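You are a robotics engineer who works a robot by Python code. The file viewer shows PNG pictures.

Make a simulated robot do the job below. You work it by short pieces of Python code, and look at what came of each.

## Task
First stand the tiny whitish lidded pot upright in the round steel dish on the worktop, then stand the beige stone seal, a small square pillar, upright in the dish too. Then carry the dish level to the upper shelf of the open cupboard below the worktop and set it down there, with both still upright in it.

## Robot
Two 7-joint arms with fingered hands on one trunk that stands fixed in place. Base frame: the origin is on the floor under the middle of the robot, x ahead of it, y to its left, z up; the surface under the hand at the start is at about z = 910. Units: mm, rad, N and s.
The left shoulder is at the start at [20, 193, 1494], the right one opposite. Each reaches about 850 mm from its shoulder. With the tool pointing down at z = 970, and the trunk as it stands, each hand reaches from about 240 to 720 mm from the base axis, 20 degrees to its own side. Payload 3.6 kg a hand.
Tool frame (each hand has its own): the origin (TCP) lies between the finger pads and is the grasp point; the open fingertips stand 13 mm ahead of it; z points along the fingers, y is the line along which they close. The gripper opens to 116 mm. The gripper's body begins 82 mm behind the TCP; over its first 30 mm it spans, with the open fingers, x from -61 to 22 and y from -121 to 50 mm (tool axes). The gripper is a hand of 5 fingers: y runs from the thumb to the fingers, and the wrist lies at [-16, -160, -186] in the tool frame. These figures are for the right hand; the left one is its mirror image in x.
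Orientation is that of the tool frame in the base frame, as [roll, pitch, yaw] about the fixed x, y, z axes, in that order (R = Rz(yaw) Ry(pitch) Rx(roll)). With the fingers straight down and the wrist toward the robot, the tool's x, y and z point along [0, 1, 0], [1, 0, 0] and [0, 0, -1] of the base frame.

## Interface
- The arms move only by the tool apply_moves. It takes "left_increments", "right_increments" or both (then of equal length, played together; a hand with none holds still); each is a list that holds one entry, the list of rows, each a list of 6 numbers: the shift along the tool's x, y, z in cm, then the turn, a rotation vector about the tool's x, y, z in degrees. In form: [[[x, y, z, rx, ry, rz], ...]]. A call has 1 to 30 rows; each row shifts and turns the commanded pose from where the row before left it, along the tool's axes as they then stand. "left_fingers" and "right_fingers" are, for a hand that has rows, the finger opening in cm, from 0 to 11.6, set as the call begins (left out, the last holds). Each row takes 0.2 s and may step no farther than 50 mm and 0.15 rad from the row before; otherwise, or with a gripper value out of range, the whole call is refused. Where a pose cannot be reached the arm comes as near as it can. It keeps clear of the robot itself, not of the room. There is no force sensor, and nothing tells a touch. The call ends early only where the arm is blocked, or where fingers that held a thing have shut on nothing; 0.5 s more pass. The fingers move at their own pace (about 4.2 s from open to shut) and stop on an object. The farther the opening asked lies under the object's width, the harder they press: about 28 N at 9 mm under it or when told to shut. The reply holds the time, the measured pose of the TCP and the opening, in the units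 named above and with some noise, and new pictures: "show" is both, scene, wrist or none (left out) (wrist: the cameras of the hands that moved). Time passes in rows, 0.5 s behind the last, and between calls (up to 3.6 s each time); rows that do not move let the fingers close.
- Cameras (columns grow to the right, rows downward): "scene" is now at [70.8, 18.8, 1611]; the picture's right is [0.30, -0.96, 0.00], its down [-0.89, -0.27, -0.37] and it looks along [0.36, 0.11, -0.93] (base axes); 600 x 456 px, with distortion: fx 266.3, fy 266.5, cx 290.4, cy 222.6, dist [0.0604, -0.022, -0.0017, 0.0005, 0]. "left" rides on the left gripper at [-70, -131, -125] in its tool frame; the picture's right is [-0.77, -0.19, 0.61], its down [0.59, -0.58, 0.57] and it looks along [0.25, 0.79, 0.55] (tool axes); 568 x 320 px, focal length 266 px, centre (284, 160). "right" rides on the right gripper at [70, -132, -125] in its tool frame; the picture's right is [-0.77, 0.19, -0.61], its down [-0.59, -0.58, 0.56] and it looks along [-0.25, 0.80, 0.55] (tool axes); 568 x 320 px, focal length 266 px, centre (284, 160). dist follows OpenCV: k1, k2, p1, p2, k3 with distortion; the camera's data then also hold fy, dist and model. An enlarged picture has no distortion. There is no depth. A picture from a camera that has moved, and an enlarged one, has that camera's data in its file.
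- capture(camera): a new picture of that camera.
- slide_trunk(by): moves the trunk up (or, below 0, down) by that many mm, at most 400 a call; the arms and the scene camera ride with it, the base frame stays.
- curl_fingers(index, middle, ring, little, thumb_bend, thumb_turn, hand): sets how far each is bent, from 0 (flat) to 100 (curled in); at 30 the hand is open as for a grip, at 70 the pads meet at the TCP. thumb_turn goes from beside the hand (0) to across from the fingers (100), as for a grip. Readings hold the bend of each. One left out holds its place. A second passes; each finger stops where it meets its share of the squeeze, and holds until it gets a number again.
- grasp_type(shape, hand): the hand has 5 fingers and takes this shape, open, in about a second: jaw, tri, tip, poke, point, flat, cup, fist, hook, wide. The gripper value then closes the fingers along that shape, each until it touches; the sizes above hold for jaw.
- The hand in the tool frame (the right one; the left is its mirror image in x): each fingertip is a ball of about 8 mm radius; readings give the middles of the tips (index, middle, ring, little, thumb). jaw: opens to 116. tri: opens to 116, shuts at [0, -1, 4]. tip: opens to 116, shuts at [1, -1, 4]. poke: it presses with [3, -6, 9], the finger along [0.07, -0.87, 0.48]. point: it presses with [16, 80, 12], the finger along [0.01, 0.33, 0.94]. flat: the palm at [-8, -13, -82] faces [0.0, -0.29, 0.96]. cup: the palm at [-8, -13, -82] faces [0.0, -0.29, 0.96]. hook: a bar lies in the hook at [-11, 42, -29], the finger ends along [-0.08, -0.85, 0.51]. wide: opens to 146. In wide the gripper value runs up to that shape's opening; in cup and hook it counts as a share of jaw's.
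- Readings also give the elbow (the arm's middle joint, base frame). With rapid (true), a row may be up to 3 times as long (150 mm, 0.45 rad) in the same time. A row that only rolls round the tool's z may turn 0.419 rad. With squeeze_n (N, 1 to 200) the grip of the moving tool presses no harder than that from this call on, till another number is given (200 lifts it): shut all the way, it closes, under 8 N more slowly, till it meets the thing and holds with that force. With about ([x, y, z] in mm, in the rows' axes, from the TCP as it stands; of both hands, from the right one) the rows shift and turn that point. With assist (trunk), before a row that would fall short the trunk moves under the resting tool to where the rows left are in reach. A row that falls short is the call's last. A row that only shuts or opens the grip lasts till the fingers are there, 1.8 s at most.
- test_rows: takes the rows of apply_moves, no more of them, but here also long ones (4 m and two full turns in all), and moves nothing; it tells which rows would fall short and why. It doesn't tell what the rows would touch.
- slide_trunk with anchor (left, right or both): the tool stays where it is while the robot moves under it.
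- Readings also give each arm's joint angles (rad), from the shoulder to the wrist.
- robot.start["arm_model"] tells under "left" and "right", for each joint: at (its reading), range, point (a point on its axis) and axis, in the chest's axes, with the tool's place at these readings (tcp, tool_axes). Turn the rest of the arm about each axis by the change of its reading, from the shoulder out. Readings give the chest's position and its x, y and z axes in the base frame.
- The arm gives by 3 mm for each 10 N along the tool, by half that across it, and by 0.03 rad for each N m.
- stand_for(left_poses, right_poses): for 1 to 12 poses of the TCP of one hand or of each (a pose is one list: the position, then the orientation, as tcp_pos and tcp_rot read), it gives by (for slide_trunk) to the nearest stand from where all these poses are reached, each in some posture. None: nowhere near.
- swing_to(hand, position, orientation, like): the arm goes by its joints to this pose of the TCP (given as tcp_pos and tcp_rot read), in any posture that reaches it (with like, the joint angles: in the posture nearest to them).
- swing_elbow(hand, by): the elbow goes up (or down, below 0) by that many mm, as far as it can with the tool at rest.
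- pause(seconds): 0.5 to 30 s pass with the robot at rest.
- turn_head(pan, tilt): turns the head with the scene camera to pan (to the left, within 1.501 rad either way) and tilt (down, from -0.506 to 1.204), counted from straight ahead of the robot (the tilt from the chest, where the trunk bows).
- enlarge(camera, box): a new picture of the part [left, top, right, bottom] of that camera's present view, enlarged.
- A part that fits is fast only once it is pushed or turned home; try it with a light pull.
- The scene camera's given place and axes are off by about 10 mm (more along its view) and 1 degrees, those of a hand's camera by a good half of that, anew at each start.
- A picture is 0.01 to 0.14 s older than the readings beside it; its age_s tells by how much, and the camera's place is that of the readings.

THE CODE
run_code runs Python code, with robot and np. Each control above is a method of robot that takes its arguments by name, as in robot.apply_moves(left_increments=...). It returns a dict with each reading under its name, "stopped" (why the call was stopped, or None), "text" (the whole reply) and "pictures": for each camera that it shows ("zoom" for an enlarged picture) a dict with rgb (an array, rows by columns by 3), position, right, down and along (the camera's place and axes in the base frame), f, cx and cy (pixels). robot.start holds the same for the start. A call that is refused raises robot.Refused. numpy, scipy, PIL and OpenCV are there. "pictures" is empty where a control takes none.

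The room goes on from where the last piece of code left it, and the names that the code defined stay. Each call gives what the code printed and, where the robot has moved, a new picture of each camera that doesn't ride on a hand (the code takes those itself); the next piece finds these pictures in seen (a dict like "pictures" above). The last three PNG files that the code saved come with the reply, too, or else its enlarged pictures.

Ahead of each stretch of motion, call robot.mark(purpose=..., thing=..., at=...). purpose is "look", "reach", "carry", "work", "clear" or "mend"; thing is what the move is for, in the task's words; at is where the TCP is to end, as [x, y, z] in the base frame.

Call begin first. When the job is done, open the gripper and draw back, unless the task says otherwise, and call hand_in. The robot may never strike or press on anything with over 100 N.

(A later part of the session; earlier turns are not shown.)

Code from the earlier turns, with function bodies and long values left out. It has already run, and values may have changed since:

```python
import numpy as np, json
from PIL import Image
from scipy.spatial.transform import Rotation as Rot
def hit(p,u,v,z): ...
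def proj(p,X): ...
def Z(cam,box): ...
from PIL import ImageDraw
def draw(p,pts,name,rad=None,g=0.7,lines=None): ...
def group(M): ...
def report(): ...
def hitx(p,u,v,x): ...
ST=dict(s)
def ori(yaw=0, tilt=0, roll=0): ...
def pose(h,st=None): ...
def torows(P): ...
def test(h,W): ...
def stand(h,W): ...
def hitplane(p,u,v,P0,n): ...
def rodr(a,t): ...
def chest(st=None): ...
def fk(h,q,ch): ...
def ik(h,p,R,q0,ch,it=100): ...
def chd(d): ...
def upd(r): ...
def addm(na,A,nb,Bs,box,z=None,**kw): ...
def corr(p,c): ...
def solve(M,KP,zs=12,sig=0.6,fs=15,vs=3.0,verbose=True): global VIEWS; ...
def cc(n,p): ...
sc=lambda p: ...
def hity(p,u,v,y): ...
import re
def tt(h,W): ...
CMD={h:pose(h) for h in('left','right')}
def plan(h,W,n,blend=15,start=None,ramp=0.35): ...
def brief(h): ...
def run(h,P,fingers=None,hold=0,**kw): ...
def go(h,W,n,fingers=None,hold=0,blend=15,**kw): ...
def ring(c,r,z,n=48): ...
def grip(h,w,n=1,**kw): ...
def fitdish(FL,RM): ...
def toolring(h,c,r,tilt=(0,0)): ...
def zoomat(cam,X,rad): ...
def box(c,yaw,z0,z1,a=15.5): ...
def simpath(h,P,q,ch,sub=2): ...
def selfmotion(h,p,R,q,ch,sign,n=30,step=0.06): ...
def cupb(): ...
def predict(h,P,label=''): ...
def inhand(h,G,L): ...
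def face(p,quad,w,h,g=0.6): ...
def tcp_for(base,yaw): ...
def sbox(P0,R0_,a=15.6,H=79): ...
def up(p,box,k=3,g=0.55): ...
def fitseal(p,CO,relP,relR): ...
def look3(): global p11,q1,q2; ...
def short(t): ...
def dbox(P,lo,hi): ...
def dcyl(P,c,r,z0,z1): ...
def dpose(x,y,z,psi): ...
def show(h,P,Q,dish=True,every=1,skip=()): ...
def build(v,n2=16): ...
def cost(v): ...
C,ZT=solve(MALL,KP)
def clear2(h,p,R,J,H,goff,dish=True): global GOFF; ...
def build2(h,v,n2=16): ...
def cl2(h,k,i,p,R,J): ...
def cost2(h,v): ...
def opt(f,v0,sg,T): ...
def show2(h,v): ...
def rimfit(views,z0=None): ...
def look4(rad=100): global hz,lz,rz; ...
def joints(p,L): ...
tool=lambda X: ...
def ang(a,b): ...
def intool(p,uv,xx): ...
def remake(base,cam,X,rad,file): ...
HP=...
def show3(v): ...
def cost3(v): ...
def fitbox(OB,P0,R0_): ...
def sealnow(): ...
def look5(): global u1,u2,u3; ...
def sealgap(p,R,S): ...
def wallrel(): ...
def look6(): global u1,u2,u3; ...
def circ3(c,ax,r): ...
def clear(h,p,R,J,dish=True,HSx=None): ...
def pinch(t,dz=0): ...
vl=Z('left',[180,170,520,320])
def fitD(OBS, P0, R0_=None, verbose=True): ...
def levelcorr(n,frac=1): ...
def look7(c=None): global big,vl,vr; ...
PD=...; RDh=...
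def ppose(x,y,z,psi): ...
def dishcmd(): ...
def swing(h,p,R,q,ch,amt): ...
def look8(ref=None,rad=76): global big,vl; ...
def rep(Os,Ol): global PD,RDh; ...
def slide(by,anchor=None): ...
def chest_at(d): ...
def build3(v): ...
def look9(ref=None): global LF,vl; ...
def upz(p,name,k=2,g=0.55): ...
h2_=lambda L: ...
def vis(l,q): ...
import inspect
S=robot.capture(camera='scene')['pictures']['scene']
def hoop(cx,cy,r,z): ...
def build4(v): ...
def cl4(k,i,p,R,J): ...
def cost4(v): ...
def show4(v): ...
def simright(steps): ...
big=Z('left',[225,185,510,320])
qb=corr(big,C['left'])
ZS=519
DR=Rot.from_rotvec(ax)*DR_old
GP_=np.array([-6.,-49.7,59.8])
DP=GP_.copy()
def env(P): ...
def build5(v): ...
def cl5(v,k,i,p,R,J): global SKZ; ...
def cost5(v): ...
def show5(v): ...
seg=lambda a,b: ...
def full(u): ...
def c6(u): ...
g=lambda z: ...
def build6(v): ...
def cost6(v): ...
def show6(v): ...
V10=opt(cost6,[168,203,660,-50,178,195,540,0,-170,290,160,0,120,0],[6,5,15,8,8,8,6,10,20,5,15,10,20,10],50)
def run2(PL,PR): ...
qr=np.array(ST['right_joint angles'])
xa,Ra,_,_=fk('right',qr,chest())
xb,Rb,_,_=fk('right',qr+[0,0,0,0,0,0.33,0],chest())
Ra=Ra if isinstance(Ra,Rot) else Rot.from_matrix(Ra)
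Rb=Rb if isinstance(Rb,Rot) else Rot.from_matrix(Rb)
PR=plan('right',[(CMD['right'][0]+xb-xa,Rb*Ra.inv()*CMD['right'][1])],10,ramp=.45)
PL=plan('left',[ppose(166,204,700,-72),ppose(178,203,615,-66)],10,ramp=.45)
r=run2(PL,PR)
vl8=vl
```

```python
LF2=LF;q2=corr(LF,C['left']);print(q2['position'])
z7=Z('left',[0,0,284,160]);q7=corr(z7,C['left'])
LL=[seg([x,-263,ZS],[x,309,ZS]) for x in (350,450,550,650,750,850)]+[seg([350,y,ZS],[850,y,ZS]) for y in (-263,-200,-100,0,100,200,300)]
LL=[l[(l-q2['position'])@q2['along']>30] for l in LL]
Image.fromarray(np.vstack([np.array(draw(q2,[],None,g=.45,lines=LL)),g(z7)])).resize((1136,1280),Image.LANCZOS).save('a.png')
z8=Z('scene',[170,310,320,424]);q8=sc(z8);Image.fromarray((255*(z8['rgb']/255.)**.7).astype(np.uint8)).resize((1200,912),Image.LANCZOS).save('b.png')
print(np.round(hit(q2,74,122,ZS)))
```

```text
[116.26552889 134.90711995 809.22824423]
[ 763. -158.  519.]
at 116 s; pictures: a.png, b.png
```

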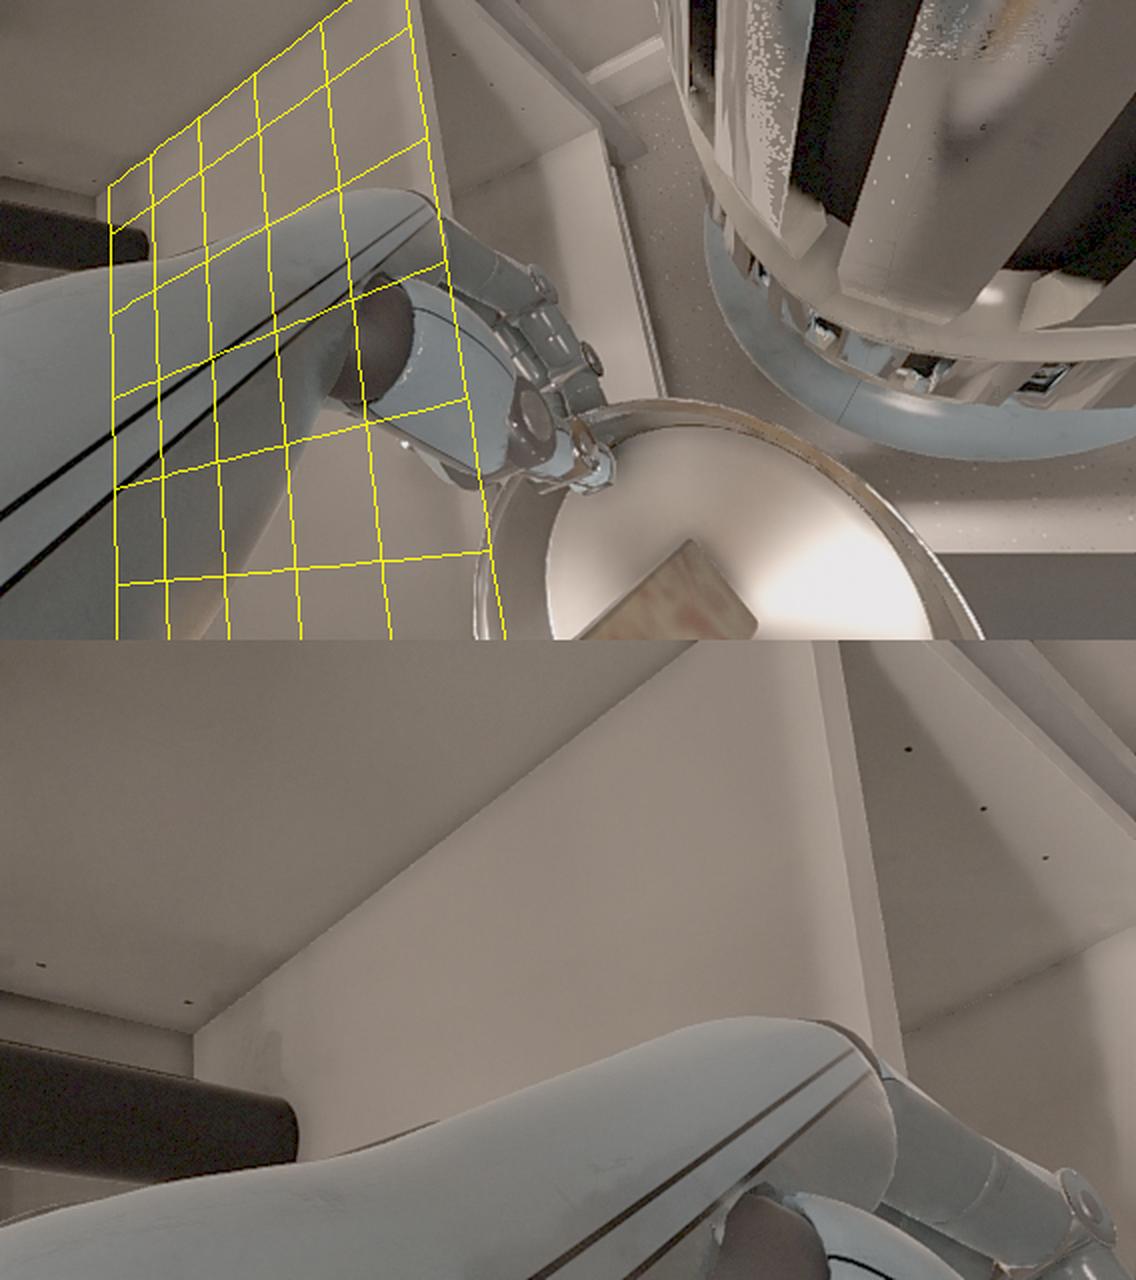

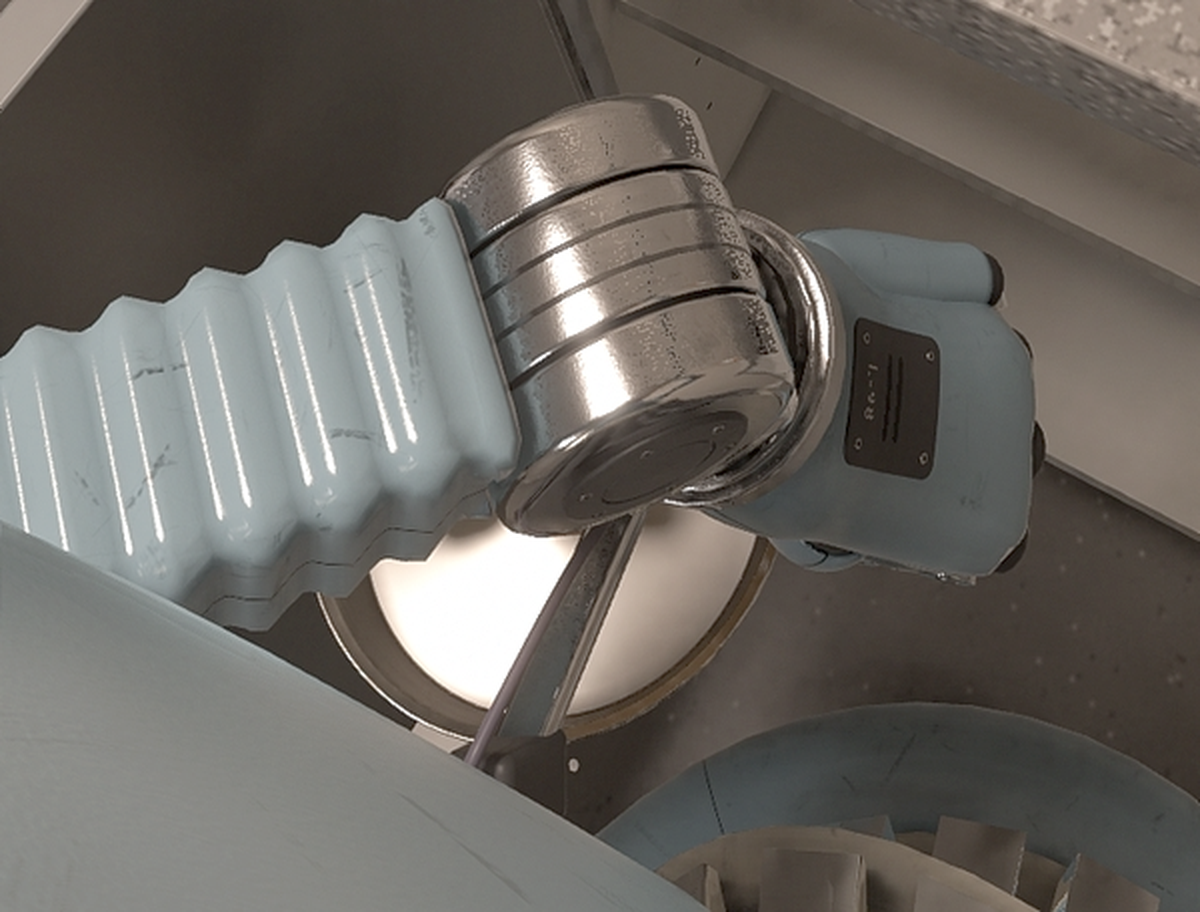

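```python
for z in (512,516,520,524):
    print(z,'L2',[np.round(hit(q7,u/2,v/2,z)[:2]).tolist() for u,v in [(812,5),(871,405),(697,2),(194,393)]],np.round(hit(q2,241,258,z)[:2]),'S',[np.round(hit(q8,u/2,v/2,z)[:2]).tolist() for u,v in [(640,4),(1195,300)]])
PL=plan('left',[ppose(173,207,585,-45),ppose(183,196,535,3)],14,ramp=.45,blend=30)
Q=predict('left',PL,'L')
for (p,R),(q,e,J) in zip(PL[1:],Q):
    b=sorted([(x,n) for n,x in clear2('left',p,R,J,HP,GP_).items()])[:4]
    print(np.round(p+R.apply(GP_)),'el',np.round(J[3]),'wr',np.round(J[5]),[(n,round(x)) for x,n in b])
def dishov(name='a.png',c=None,R_=None):
    global big,qb
    big=Z('left',[225,185,510,320]);qb=corr(big,C['left']);pl,Rl=pose('left')
    c=pl+Rl.apply(GP_) if c is None else c;R_=Rl*DR if R_ is None else R_
    pts=np.vstack([c+R_.apply(ring([0,0],r_,h_,60)) for h_,r_ in [(40.1,74.2),(12.1,62.8)]])
    im=Image.fromarray((255*(big['rgb']/255.)**.55).astype(np.uint8)).resize((1136,640),Image.LANCZOS);d=ImageDraw.Draw(im)
    for u,v in proj(qb,pts)*2: d.ellipse([u-1.5,v-1.5,u+1.5,v+1.5],fill=(0,255,0))
    im.save(name)
dishov()
```

```text
512 L2 [[356.0, -231.0], [357.0, -51.0], [420.0, -272.0], [900.0, -273.0]] [359. 178.] S [[356.0, 294.0], [348.0, 45.0]]
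516 L2 [[353.0, -226.0], [354.0, -49.0], [416.0, -267.0], [890.0, -268.0]] [355. 178.] S [[355.0, 293.0], [347.0, 45.0]]
520 L2 [[350.0, -221.0], [351.0, -46.0], [411.0, -261.0], [879.0, -262.0]] [352. 177.] S [[354.0, 291.0], [346.0, 45.0]]
524 L2 [[346.0, -216.0], [348.0, -44.0], [407.0, -256.0], [869.0, -257.0]] [349. 177.] S [[353.0, 290.0], [345.0, 45.0]]
L elbow min [-32. 221. 955.] max [-12. 326. 985.] end [-12. 221. 955.] [-0.19  0.11 -0.2   1.35 -0.1  -0.89  0.22] err 0.0
[178. 203. 615.] el [-20. 326. 985.] wr [190. 156. 881.] [('hand-skirt', 27), ('dish-skirt', 37), ('fore-door', 37), ('dish-door', 40)]
[178. 204. 613.] el [-21. 324. 984.] wr [191. 157. 879.] [('hand-skirt', 27), ('dish-skirt', 37), ('fore-door', 37), ('dish-door', 40)]
[177. 205. 609.] el [-23. 320. 983.] wr [192. 159. 875.] [('hand-skirt', 27), ('dish-skirt', 36), ('fore-door', 37), ('dish-door', 39)]
[175. 206. 601.] el [-26. 312. 980.] wr [194. 162. 868.] [('hand-skirt', 26), ('dish-skirt', 36), ('fore-door', 37), ('dish-door', 38)]
[173. 207. 592.] el [-29. 301. 976.] wr [198. 166. 858.] [('hand-skirt', 27), ('dish-skirt', 35), ('wrist-top', 35), ('dish-door', 37)]
[172. 207. 581.] el [-31. 288. 972.] wr [202. 170. 848.] [('hand-skirt', 31), ('dish-skirt', 33), ('wrist-top', 33), ('dish-door', 37)]
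[171. 206. 571.] el [-32. 273. 968.] wr [207. 174. 838.] [('dish-skirt', 31), ('wrist-top', 33), ('hand-skirt', 37), ('dish-door', 38)]
[172. 204. 562.] el [-30. 259. 964.] wr [212. 178. 828.] [('dish-skirt', 29), ('wrist-top', 33), ('fore-top', 38), ('dish-door', 39)]
[174. 202. 553.] el [-26. 246. 961.] wr [218. 182. 819.] [('dish-skirt', 28), ('wrist-top', 34), ('fore-top', 39), ('dish-door', 42)]
[177. 199. 545.] el [-22. 235. 958.] wr [223. 186. 812.] [('dish-skirt', 27), ('wrist-top', 35), ('fore-top', 40), ('dish-door', 44)]
[180. 198. 540.] el [-17. 227. 957.] wr [227. 188. 806.] [('dish-skirt', 27), ('wrist-top', 37), ('elbow-skirt', 38), ('fore-top', 42)]
[182. 196. 536.] el [-14. 223. 956.] wr [230. 190. 803.] [('dish-skirt', 27), ('elbow-skirt', 34), ('wrist-top', 38), ('fore-top', 43)]
[183. 196. 535.] el [-13. 221. 955.] wr [231. 190. 802.] [('dish-skirt', 27), ('elbow-skirt', 32), ('wrist-top', 38), ('fore-top', 43)]
[183. 196. 535.] el [-12. 221. 955.] wr [231. 190. 801.] [('dish-skirt', 27), ('elbow-skirt', 32), ('wrist-top', 39), ('fore-top', 44)]
at 116 s; pictures: a.png
```

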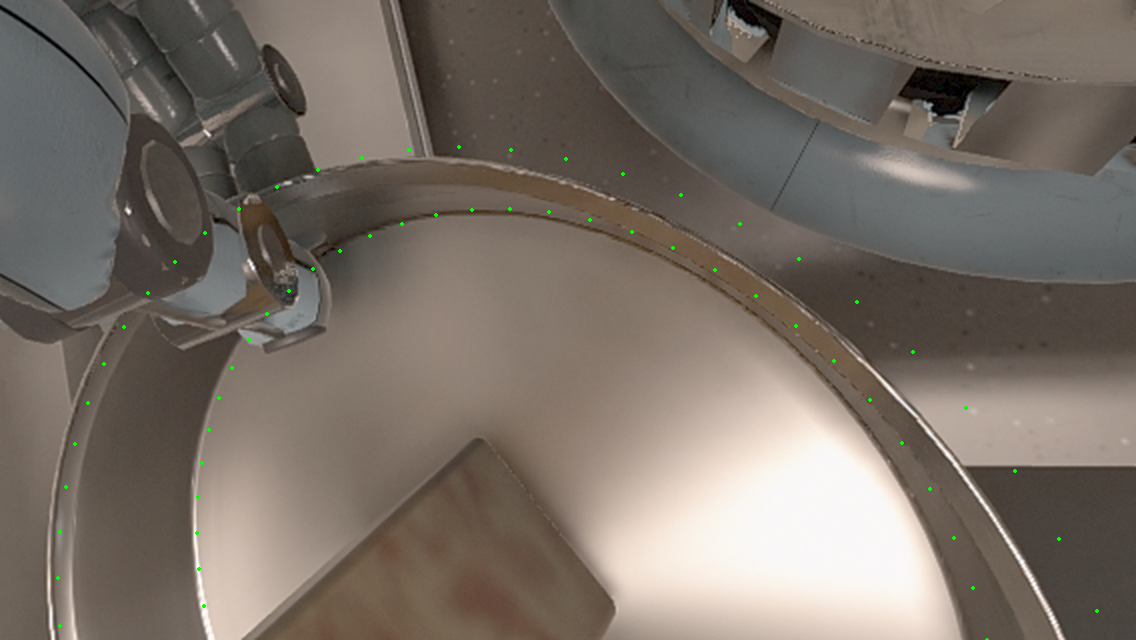

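```python
rim=np.array([(50,560),(64,440),(105,350),(300,180),(430,158),(560,177),(700,233),(800,303),(900,397),(1000,527),(1050,615)])/2
flo=np.array([(205,630),(192,520),(207,415),(240,338),(335,248),(420,218),(520,213),(650,250),(760,316),(850,405),(915,510),(958,630)])/2
rs=np.array([(321,600),(346,660),(400,716),(450,738),(600,735),(680,698),(745,625),(775,555)])/2
fs=np.array([(372,575),(400,645),(450,692),(590,711),(660,682),(720,620),(755,540)])/2
rep([(q8,'rim',rs),(q8,'floor',fs)],[(qb,'rim',rim),(qb,'floor',flo)])
rep([],[(qb,'rim',rim),(qb,'floor',flo)])
dishov('a.png',PD,RDh)
```

```text
base [181.7 202.2 609.7] normal [0.017 0.017 1.   ] tilt 1.4 toward 44 rms 0.56 sd [0.5 1.2 5.5 0.9 0.8]
   tips r,h [[70.8, 21.5], [74.2, 21.5], [76.3, 31.2], [94.4, 41.8], [59.1, 30.3]] in tool [ -2.8 -45.5  62.4] [ 0.123 -0.566 -0.815]
base [179.9 202.4 613.7] normal [0.048 0.028 0.998] tilt 3.2 toward 30 rms 0.36 sd [0.4 0.3 1.1 0.6 0.6]
   tips r,h [[71.5, 17.4], [75.1, 18.0], [77.3, 28.3], [95.3, 39.3], [59.9, 26.4]] in tool [ -4.  -48.5  59.4] [ 0.156 -0.563 -0.812]
base [181.2 202.1 610.9] normal [0.029 0.026 0.999] tilt 2.2 toward 42 rms 0.6 sd [0.3 0.3 0.7 0.5 0.5]
   tips r,h [[71.0, 19.9], [74.4, 20.2], [76.6, 30.1], [94.7, 40.9], [59.4, 28.9]] in tool [ -3.2 -46.3  61.4] [ 0.137 -0.568 -0.811]
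base [179.9 202.4 613.7] normal [0.048 0.028 0.998] tilt 3.2 toward 30 rms 0.36 sd [0.4 0.3 1.1 0.6 0.6]
   tips r,h [[71.5, 17.4], [75.1, 18.0], [77.3, 28.3], [95.3, 39.3], [59.9, 26.4]] in tool [ -4.  -48.5  59.4] [ 0.156 -0.563 -0.812]
at 116 s; pictures: a.png
```

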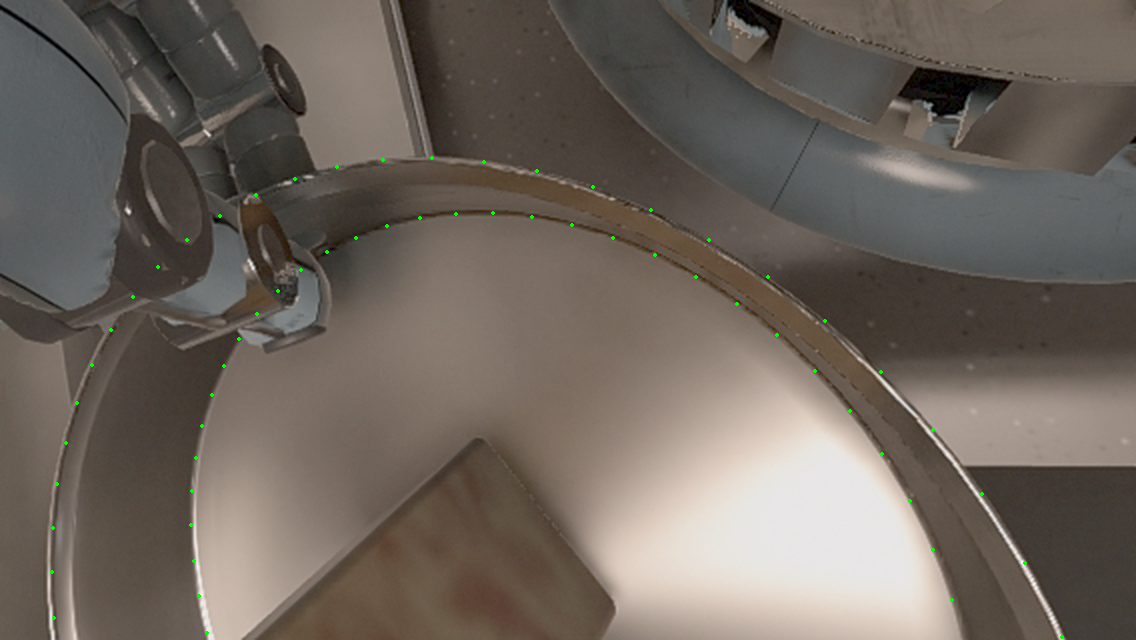

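```python
def setgrip(n_new,gp):
    global DR,GP_,DP
    n_new=np.array(n_new,float);n_new/=np.linalg.norm(n_new);DR=Rot.from_rotvec(np.cross(DR.apply([0,0,1]),n_new))*DR;GP_=np.array(gp,float);DP=GP_.copy()
setgrip([0.14,-0.566,-0.812],[-3.8,-48,60])
PL=plan('left',[ppose(174,207,585,-45),ppose(183,197,536,3)],14,ramp=.45,blend=30)
Q=predict('left',PL,'L')
m=min([min((x,n) for n,x in clear2('left',p,R,J,HP,GP_).items()) for (p,R),(q,e,J) in zip(PL[1:],Q)]);print(m)
if m[0]>18:
    r=run('left',PL);vl8=vl;look9(vl8);dishov('c.png')
```

```text
L elbow min [-36. 214. 955.] max [-12. 326. 985.] end [-12. 214. 955.] [-0.19  0.08 -0.21  1.36 -0.17 -0.92  0.24] err 0.0
(np.float64(21.01633875517257), 'hand-skirt')
Traceback (most recent call last):
  File "code136", line 9, in <module>
    r=run('left',PL);vl8=vl;look9(vl8);dishov('c.png')
  File "code23", line 26, in run
    r=upd(robot.apply_moves(**a,**kw));CMD[h]=P[-1]
          ~~~~~~~~~~~~~~~~~^^^^^^^^^^
Refused: row 7 steps farther than a row can; nothing moved
at 116 s; pictures: scene
```

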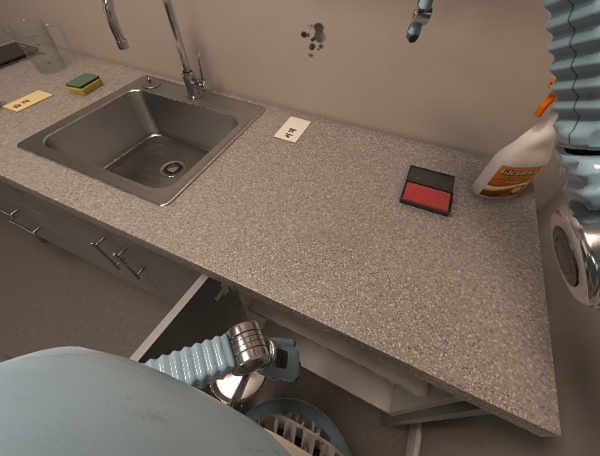

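```python
PL=plan('left',[ppose(176,208,585,-45),ppose(185,198,536,0)],15,ramp=.4,blend=30)
Q=predict('left',PL,'L')
m=min([min((x,n) for n,x in clear2('left',p,R,J,HP,GP_).items()) for (p,R),(q,e,J) in zip(PL[1:],Q)]);print(m)
if m[0]>18:
    r=run('left',PL);vl8=vl;look9(vl8);dishov('c.png')
```

```text
L elbow min [-34. 218. 955.] max [-10. 326. 985.] end [-10. 218. 955.] [-0.18  0.1  -0.23  1.35 -0.15 -0.91  0.21] err 0.0
(np.float64(22.537175296534627), 'hand-skirt')
["left joints allow a turn about the tool's z of: [1.047, -0.524]"]
left t 119.8 pos [258.1 195.1 559.6] err [-0.5  0.2  1.5] [ 0.13 -0.3  -0.03] w 3.1 bend [72.0, 71.0, 73.0, 72.0, 63.0, 100.0] 
 tips [[-8.7, 0.6, 5.3], [8.7, 2.8, 3.8], [26.8, -1.1, -0.8], [42.8, 3.6, -16.2], [2.4, -14.6, 4.1]] 
 q [-0.147, 0.223, -0.394, 1.363, -0.096, -0.929, 0.386] elbow [-3.0, 249.0, 955.2] chest [15.0, 1.4, 1264.3] stopped None
if rigid: base [184.6 198.3 537.1] normal [-0.005 -0.002  1.   ]
[('dish-skirt', 30), ('wrist-top', 37), ('fore-top', 42), ('dish-door', 44), ('hand-shelf', 48), ('fore-door', 50)]
at 120 s; pictures: scene, a.png, b.png, c.png
```

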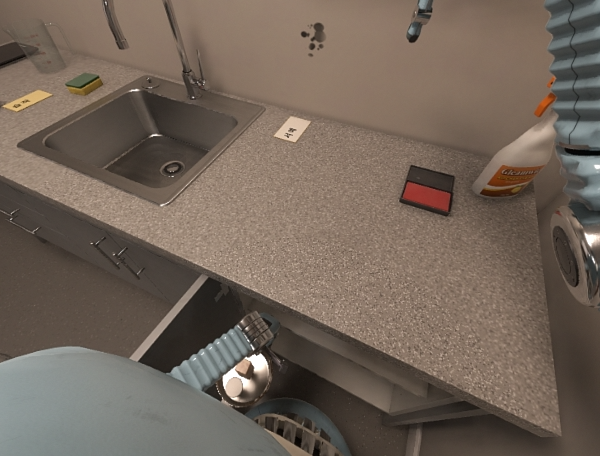

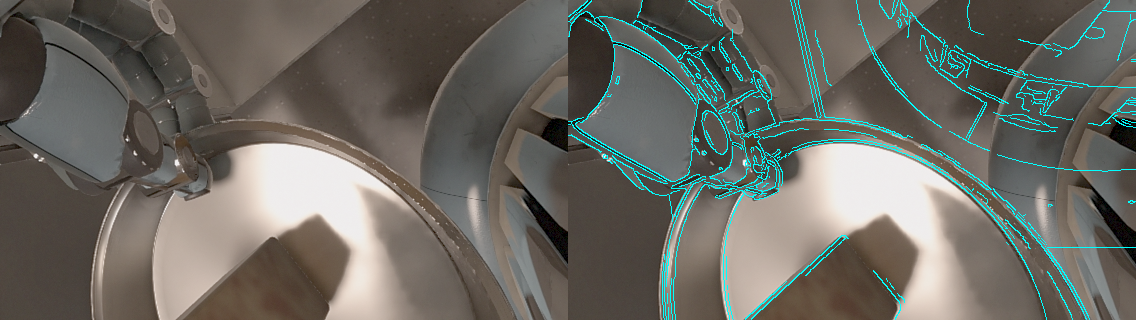

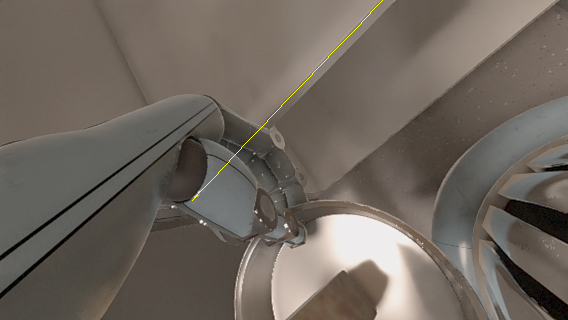

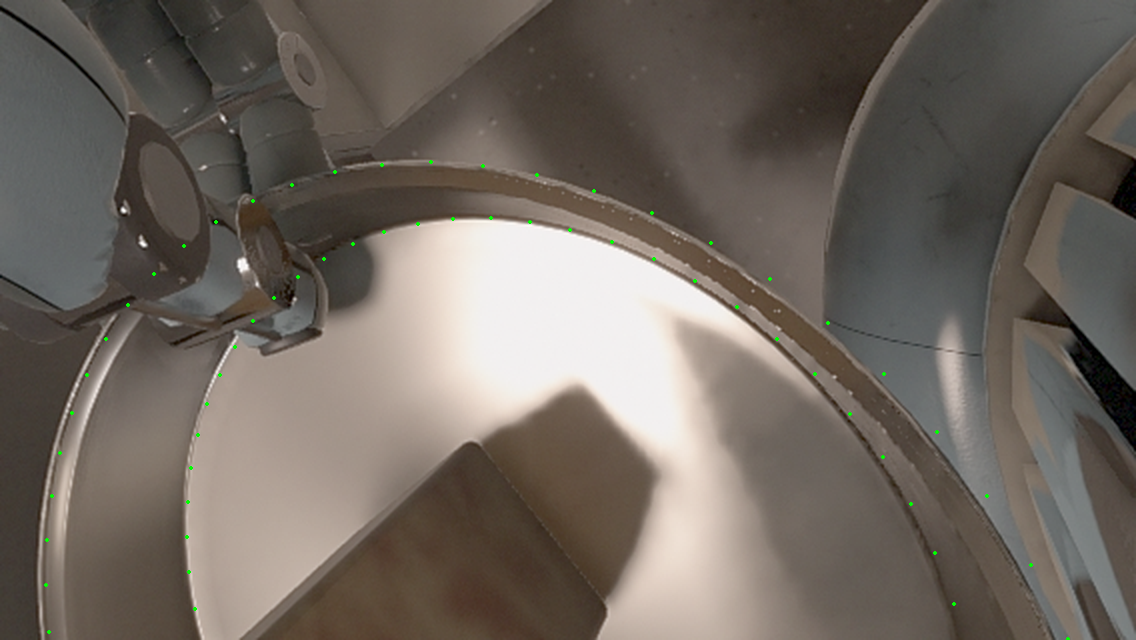

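```python
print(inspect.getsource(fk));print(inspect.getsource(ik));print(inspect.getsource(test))
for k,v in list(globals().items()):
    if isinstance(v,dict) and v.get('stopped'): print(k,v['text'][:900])
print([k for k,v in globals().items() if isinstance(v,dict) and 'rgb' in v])
z9=Z('scene',[195,325,315,416]);q9=sc(z9);Image.fromarray((255*(z9['rgb']/255.)**.7).astype(np.uint8)).resize((1200,912),Image.LANCZOS).save('b.png')
x,R_,J,A=fk('left',np.array(ST['left_joint angles']),chest());print(np.round(J),np.round(A,2))
```

```text
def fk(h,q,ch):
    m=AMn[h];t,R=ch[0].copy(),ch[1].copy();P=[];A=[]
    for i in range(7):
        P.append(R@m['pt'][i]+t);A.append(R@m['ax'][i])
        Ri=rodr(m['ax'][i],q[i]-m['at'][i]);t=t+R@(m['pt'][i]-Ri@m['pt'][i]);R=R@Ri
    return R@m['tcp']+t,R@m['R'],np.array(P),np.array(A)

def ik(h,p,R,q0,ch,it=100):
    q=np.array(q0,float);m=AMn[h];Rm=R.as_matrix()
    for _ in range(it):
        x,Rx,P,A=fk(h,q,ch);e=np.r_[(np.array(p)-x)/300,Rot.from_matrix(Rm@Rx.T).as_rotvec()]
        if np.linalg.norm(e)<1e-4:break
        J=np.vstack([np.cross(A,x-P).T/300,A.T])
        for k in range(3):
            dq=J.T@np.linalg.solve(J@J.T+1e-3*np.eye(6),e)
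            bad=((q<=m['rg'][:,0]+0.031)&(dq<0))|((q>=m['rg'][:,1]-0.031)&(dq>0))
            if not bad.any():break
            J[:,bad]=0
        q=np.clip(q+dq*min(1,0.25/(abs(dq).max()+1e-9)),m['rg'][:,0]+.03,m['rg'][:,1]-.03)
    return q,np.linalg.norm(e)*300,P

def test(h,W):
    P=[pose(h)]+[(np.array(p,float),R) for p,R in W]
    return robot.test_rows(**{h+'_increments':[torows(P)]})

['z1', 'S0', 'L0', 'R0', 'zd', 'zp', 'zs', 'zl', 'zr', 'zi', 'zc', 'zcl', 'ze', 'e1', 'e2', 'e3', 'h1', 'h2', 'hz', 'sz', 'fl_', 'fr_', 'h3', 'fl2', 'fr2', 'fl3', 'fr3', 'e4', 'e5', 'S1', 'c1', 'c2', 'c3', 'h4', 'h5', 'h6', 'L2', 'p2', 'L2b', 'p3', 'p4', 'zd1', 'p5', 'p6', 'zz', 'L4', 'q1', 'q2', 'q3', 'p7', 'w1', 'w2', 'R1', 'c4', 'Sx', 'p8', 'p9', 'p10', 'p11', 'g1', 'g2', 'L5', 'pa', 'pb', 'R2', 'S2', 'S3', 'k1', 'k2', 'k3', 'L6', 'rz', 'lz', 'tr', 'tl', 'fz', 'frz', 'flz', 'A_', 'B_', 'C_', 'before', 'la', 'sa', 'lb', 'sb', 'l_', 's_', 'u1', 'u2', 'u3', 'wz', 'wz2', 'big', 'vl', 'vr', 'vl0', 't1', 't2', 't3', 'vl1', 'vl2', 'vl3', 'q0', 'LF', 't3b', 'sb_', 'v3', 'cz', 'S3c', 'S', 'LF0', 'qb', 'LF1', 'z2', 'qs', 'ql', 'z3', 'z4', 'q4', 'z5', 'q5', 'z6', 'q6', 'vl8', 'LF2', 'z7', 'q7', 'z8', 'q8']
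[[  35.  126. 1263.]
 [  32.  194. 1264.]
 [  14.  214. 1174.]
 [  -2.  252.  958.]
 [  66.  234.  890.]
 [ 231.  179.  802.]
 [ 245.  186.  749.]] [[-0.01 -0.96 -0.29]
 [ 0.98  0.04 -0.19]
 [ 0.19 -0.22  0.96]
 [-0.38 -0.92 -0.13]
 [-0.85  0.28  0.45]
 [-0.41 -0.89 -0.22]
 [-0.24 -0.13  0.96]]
at 120 s; pictures: b.png
```

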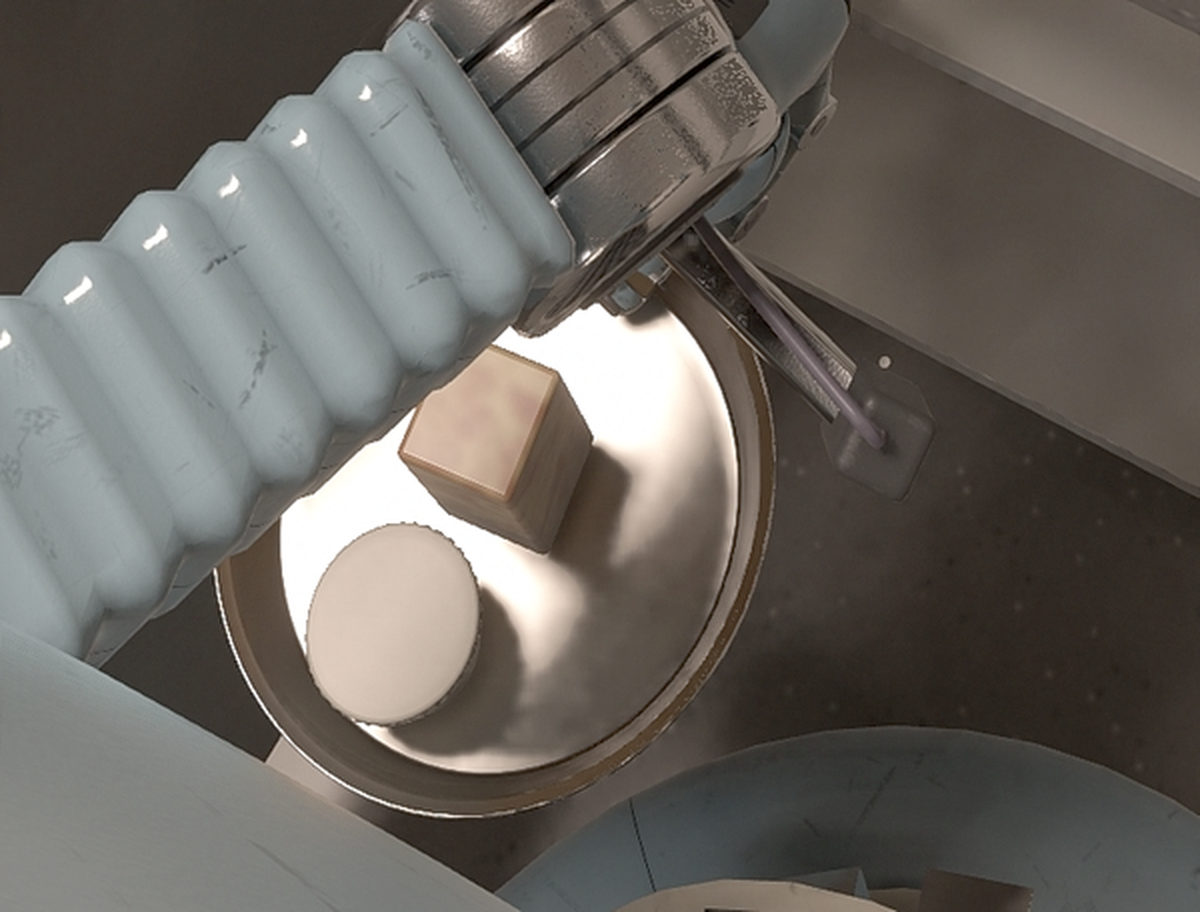

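```python
def fkp(q,h='left'):
    x,R_,J,A=fk(h,np.array(q,float),chest());return (x,Rot.from_matrix(R_)),J,A
qn=np.array(ST['left_joint angles'])
def probe(qs,verbose=True):
    W=[fkp(q)[0] for q in qs];t=test('left',W)['text'].split('\n')[0];return t
# hand bent sideways (outward) at the wrist
for q5 in (-1.57,1.57):
    (p,R),J,A=fkp(np.r_[qn[:4],q5,-1.5,0]);print(q5,np.round(p))
for q5 in (1.57,-1.57):
  for q7 in (0.0,):
    base=[np.r_[qn[:4],qn[4]+(q5-qn[4])*s,qn[5]+(-1.6-qn[5])*s,qn[6]+(q7-qn[6])*s] for s in np.linspace(.2,1,5)]
    al=np.arange(1.8,2.75,0.04)
    print(q5,q7,np.round(al[:12],2),probe(base+[np.r_[qn[:4],q5,-a,q7] for a in al]))
```

```text
-1.57 [306. 412. 827.]
1.57 [133. -47. 790.]
1.57 0.0 [1.8  1.84 1.88 1.92 1.96 2.   2.04 2.08 2.12 2.16 2.2  2.24] left hand would fall short: row 3, 4, 5, 6, 7, 8, 9, 10, 11, 12, 13, 14, 15, 16, 17, 18, 19, 20, 21, 22, 23, 24, 25, 26, 27, 28, 29 (row 3: the arm would meet the robot's body; short by 49.0 mm and 0.209 rad; another posture of the arm reaches the last pose; with assist the robot looks for a place from which the rows are in reach)
-1.57 0.0 [1.8  1.84 1.88 1.92 1.96 2.   2.04 2.08 2.12 2.16 2.2  2.24] left hand would fall short: row 21, 22, 23, 24, 25, 26, 27, 28, 29 (row 21: the arm would meet the robot's body; short by 4.0 mm and 0.017 rad; another posture of the arm reaches the last pose; with assist the robot looks for a place from which the rows are in reach)
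at 120 s; pictures: scene
```

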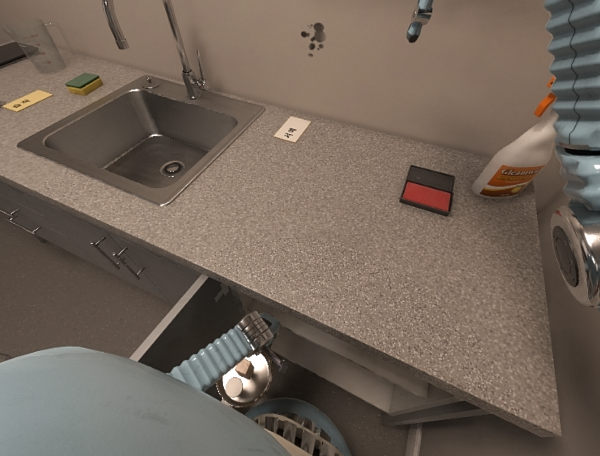

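```python
def forced(q0):
    base=[qn+(q0-qn)*s for s in (.25,.5,.75,1)]+[np.r_[q0[:4],q0[4]+(-1.57-q0[4])*s,q0[5]+(-1.6-q0[5])*s,q0[6]*(1-s)] for s in np.linspace(.25,1,4)]
    al=np.arange(1.9,2.75,0.04);qs=base+[np.r_[q0[:4],-1.57,-a,0] for a in al]
    t=probe(qs);m=re.search(r'\(row (\d+): ([^;]*);',t)
    if not m: print(t);return
    k=int(m.group(1));q=qn.copy();out=[]
    for qq in qs[:k]:
        q,e,J=ik('left',*fkp(qq)[0],q,chest());out.append((q,J))
    print('wrist',np.round(J[5]),'start el',np.round(fkp(q0)[1][3]),'row',k,m.group(2),'| ok',np.round(out[-2][1][3]),np.round(out[-2][0][:3],2),'bad',np.round(J[3]))
for q0 in [qn,[-0.5,0.3,-0.3,1.6,0,-1,0],[-0.5,0.3,-0.2,2.2,0,-1,0],[-0.3,0.3,-0.2,2.0,0,-1,0],[0.05,0.25,-0.2,1.8,0,-1,0],[0.2,0.25,-0.2,1.7,0,-1,0],[0.35,0.1,-0.2,1.6,0,-1,0],[-0.475,0.328,-0.433,2.40,0,-1,0],[0.2,0.25,-0.9,1.7,0,-1,0]]:
    forced(np.array(q0,float))
```

```text
wrist [231. 179. 802.] start el [ -2. 252. 958.] row 22 the arm would meet the robot's body | ok [-11. 148. 957.] [-0.2  -0.16  0.11] bad [ -9. 138. 958.]
wrist [111. 233. 816.] start el [-113.  270.  996.] row 24 the arm would meet the robot's body | ok [-106.  143.  986.] [-0.52 -0.16  0.19] bad [-101.  132.  986.]
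wrist [172. 222. 978.] start el [-112.  272.  996.] row 24 the arm would meet the robot's body | ok [-106.  140.  986.] [-0.53 -0.15  0.07] bad [-102.  130.  987.]
wrist [233. 224. 953.] start el [-50. 278. 973.] row 23 the arm would meet the robot's body | ok [-48. 159. 963.] [-0.32 -0.12  0.1 ] bad [-46. 148. 964.]
wrist [346. 196. 981.] start el [ 65. 265. 960.] row 23 the arm would meet the robot's body | ok [ 62. 146. 955.] [ 0.04 -0.17  0.17] bad [ 64. 136. 957.]
wrist [ 392.  187. 1001.] start el [114. 262. 967.] row 22 the arm would meet the robot's body | ok [107. 155. 960.] [ 0.19 -0.13  0.17] bad [109. 144. 962.]
wrist [ 431.  127. 1028.] start el [159. 210. 974.] row 20 the arm would meet the robot's body | ok [146. 126. 977.] [ 0.34 -0.2   0.12] bad [146. 116. 979.]
wrist [ 157.  160. 1029.] start el [-107.  275.  994.] row 24 the arm would meet the robot's body | ok [-131.  143.  999.] [-0.62 -0.1  -0.23] bad [-130.  133. 1001.]
wrist [275.  14. 939.] start el [104. 246. 962.] row 23 the arm would meet the robot's body | ok [ 25. 158. 952.] [-0.06 -0.07 -0.55] bad [ 20. 149. 954.]
at 120 s; pictures: scene
```

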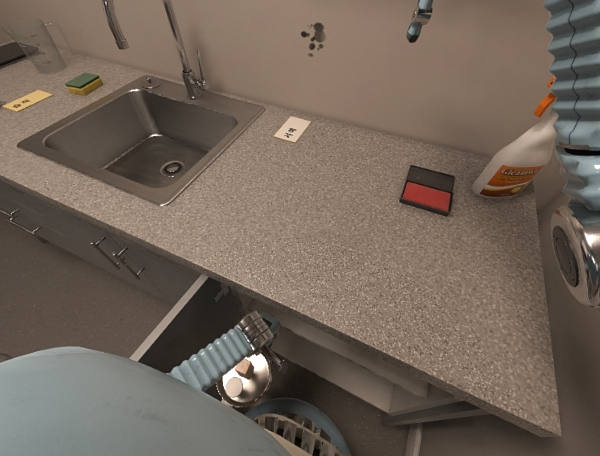

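```python
Sn=robot.capture(camera='scene')['pictures']['scene'];qS=sc(Sn)
(_,_),Jr,Ar=fkp(ST['right_joint angles'],'right');print(np.round(Jr[3]),np.round(Ar[3],2))
def cyl(c,a,r,hl):
    u=np.cross(a,[0,0,1]);u/=np.linalg.norm(u);v=np.cross(a,u);t=np.linspace(0,2*np.pi,50)[:,None]
    return [c+s*hl*a+r*(np.cos(t)*u+np.sin(t)*v) for s in (-1,1)]
ze_=Z('scene',[420,190,600,327]);qe=sc(ze_)
im=draw(qe,[Jr[3]],None,g=.7,lines=cyl(Jr[3],Ar[3],45,50))
# earlier picture (t=109)
ch0=(np.array([3,1.5,1430.]),Rot.from_euler('y',0.009).as_matrix());q109=ik('right',np.array([611.,33,1221]),Rot.from_euler('xyz',[-3.14,-0.058,1.712]),[0.91,0.25,-0.52,1.62,0.26,-1.5,0.7],ch0)[0]
_,_,J9,A9=fk('right',q109,ch0);print(np.round(J9[3]))
im2=draw(sc(S),[J9[3],J9[5]],None,g=.7,lines=cyl(J9[3],A9[3],45,50)+cyl(J9[5],A9[5],36,38))
Image.fromarray(np.hstack([np.array(im),np.array(im2)])).save('a.png')
im2.crop((380,20,600,420)).resize((660,1200),Image.LANCZOS).save('c.png')
zd_=Z('scene',[110,265,240,364]);qd=sc(zd_);Image.fromarray((255*(zd_['rgb']/255.)**.7).astype(np.uint8)).resize((1200,912),Image.LANCZOS).save('b.png')
```

```text
[ 356. -177. 1190.] [ 0.18 -0.83  0.53]
[ 298. -211. 1263.]
Traceback (most recent call last):
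  File "code141", line 12, in <module>
    Image.fromarray(np.hstack([np.array(im),np.array(im2)])).save('a.png')
                    ~~~~~~~~~^^^^^^^^^^^^^^^^^^^^^^^^^^^^^^
ValueError: all the input array dimensions except for the concatenation axis must match exactly, but along dimension 0, the array at index 0 has size 453 and the array at index 1 has size 456
at 120 s; pictures: 563_zoom.png
```

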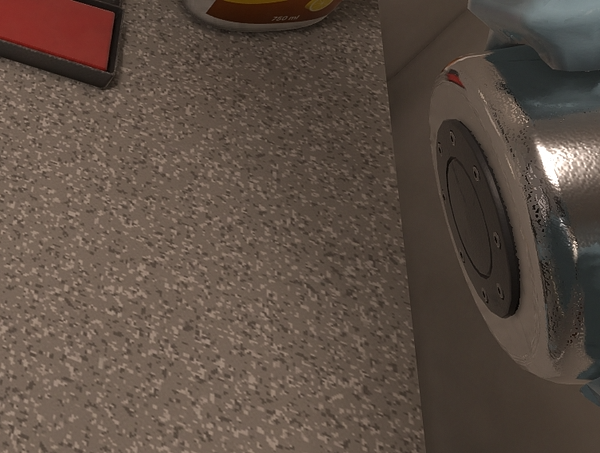

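```python
im=draw(qe,[Jr[3]-Ar[3]*k for k in (40,50,60)],None,g=.7,lines=cyl(Jr[3],Ar[3],45,50));im.save('a.png')
im2.crop((380,20,600,420)).resize((550,1000),Image.LANCZOS).save('c.png')
zd_=Z('scene',[110,265,240,364]);qd=sc(zd_);Image.fromarray((255*(zd_['rgb']/255.)**.7).astype(np.uint8)).resize((1200,912),Image.LANCZOS).save('b.png')
```

```text
at 120 s; pictures: a.png, c.png, b.png
```

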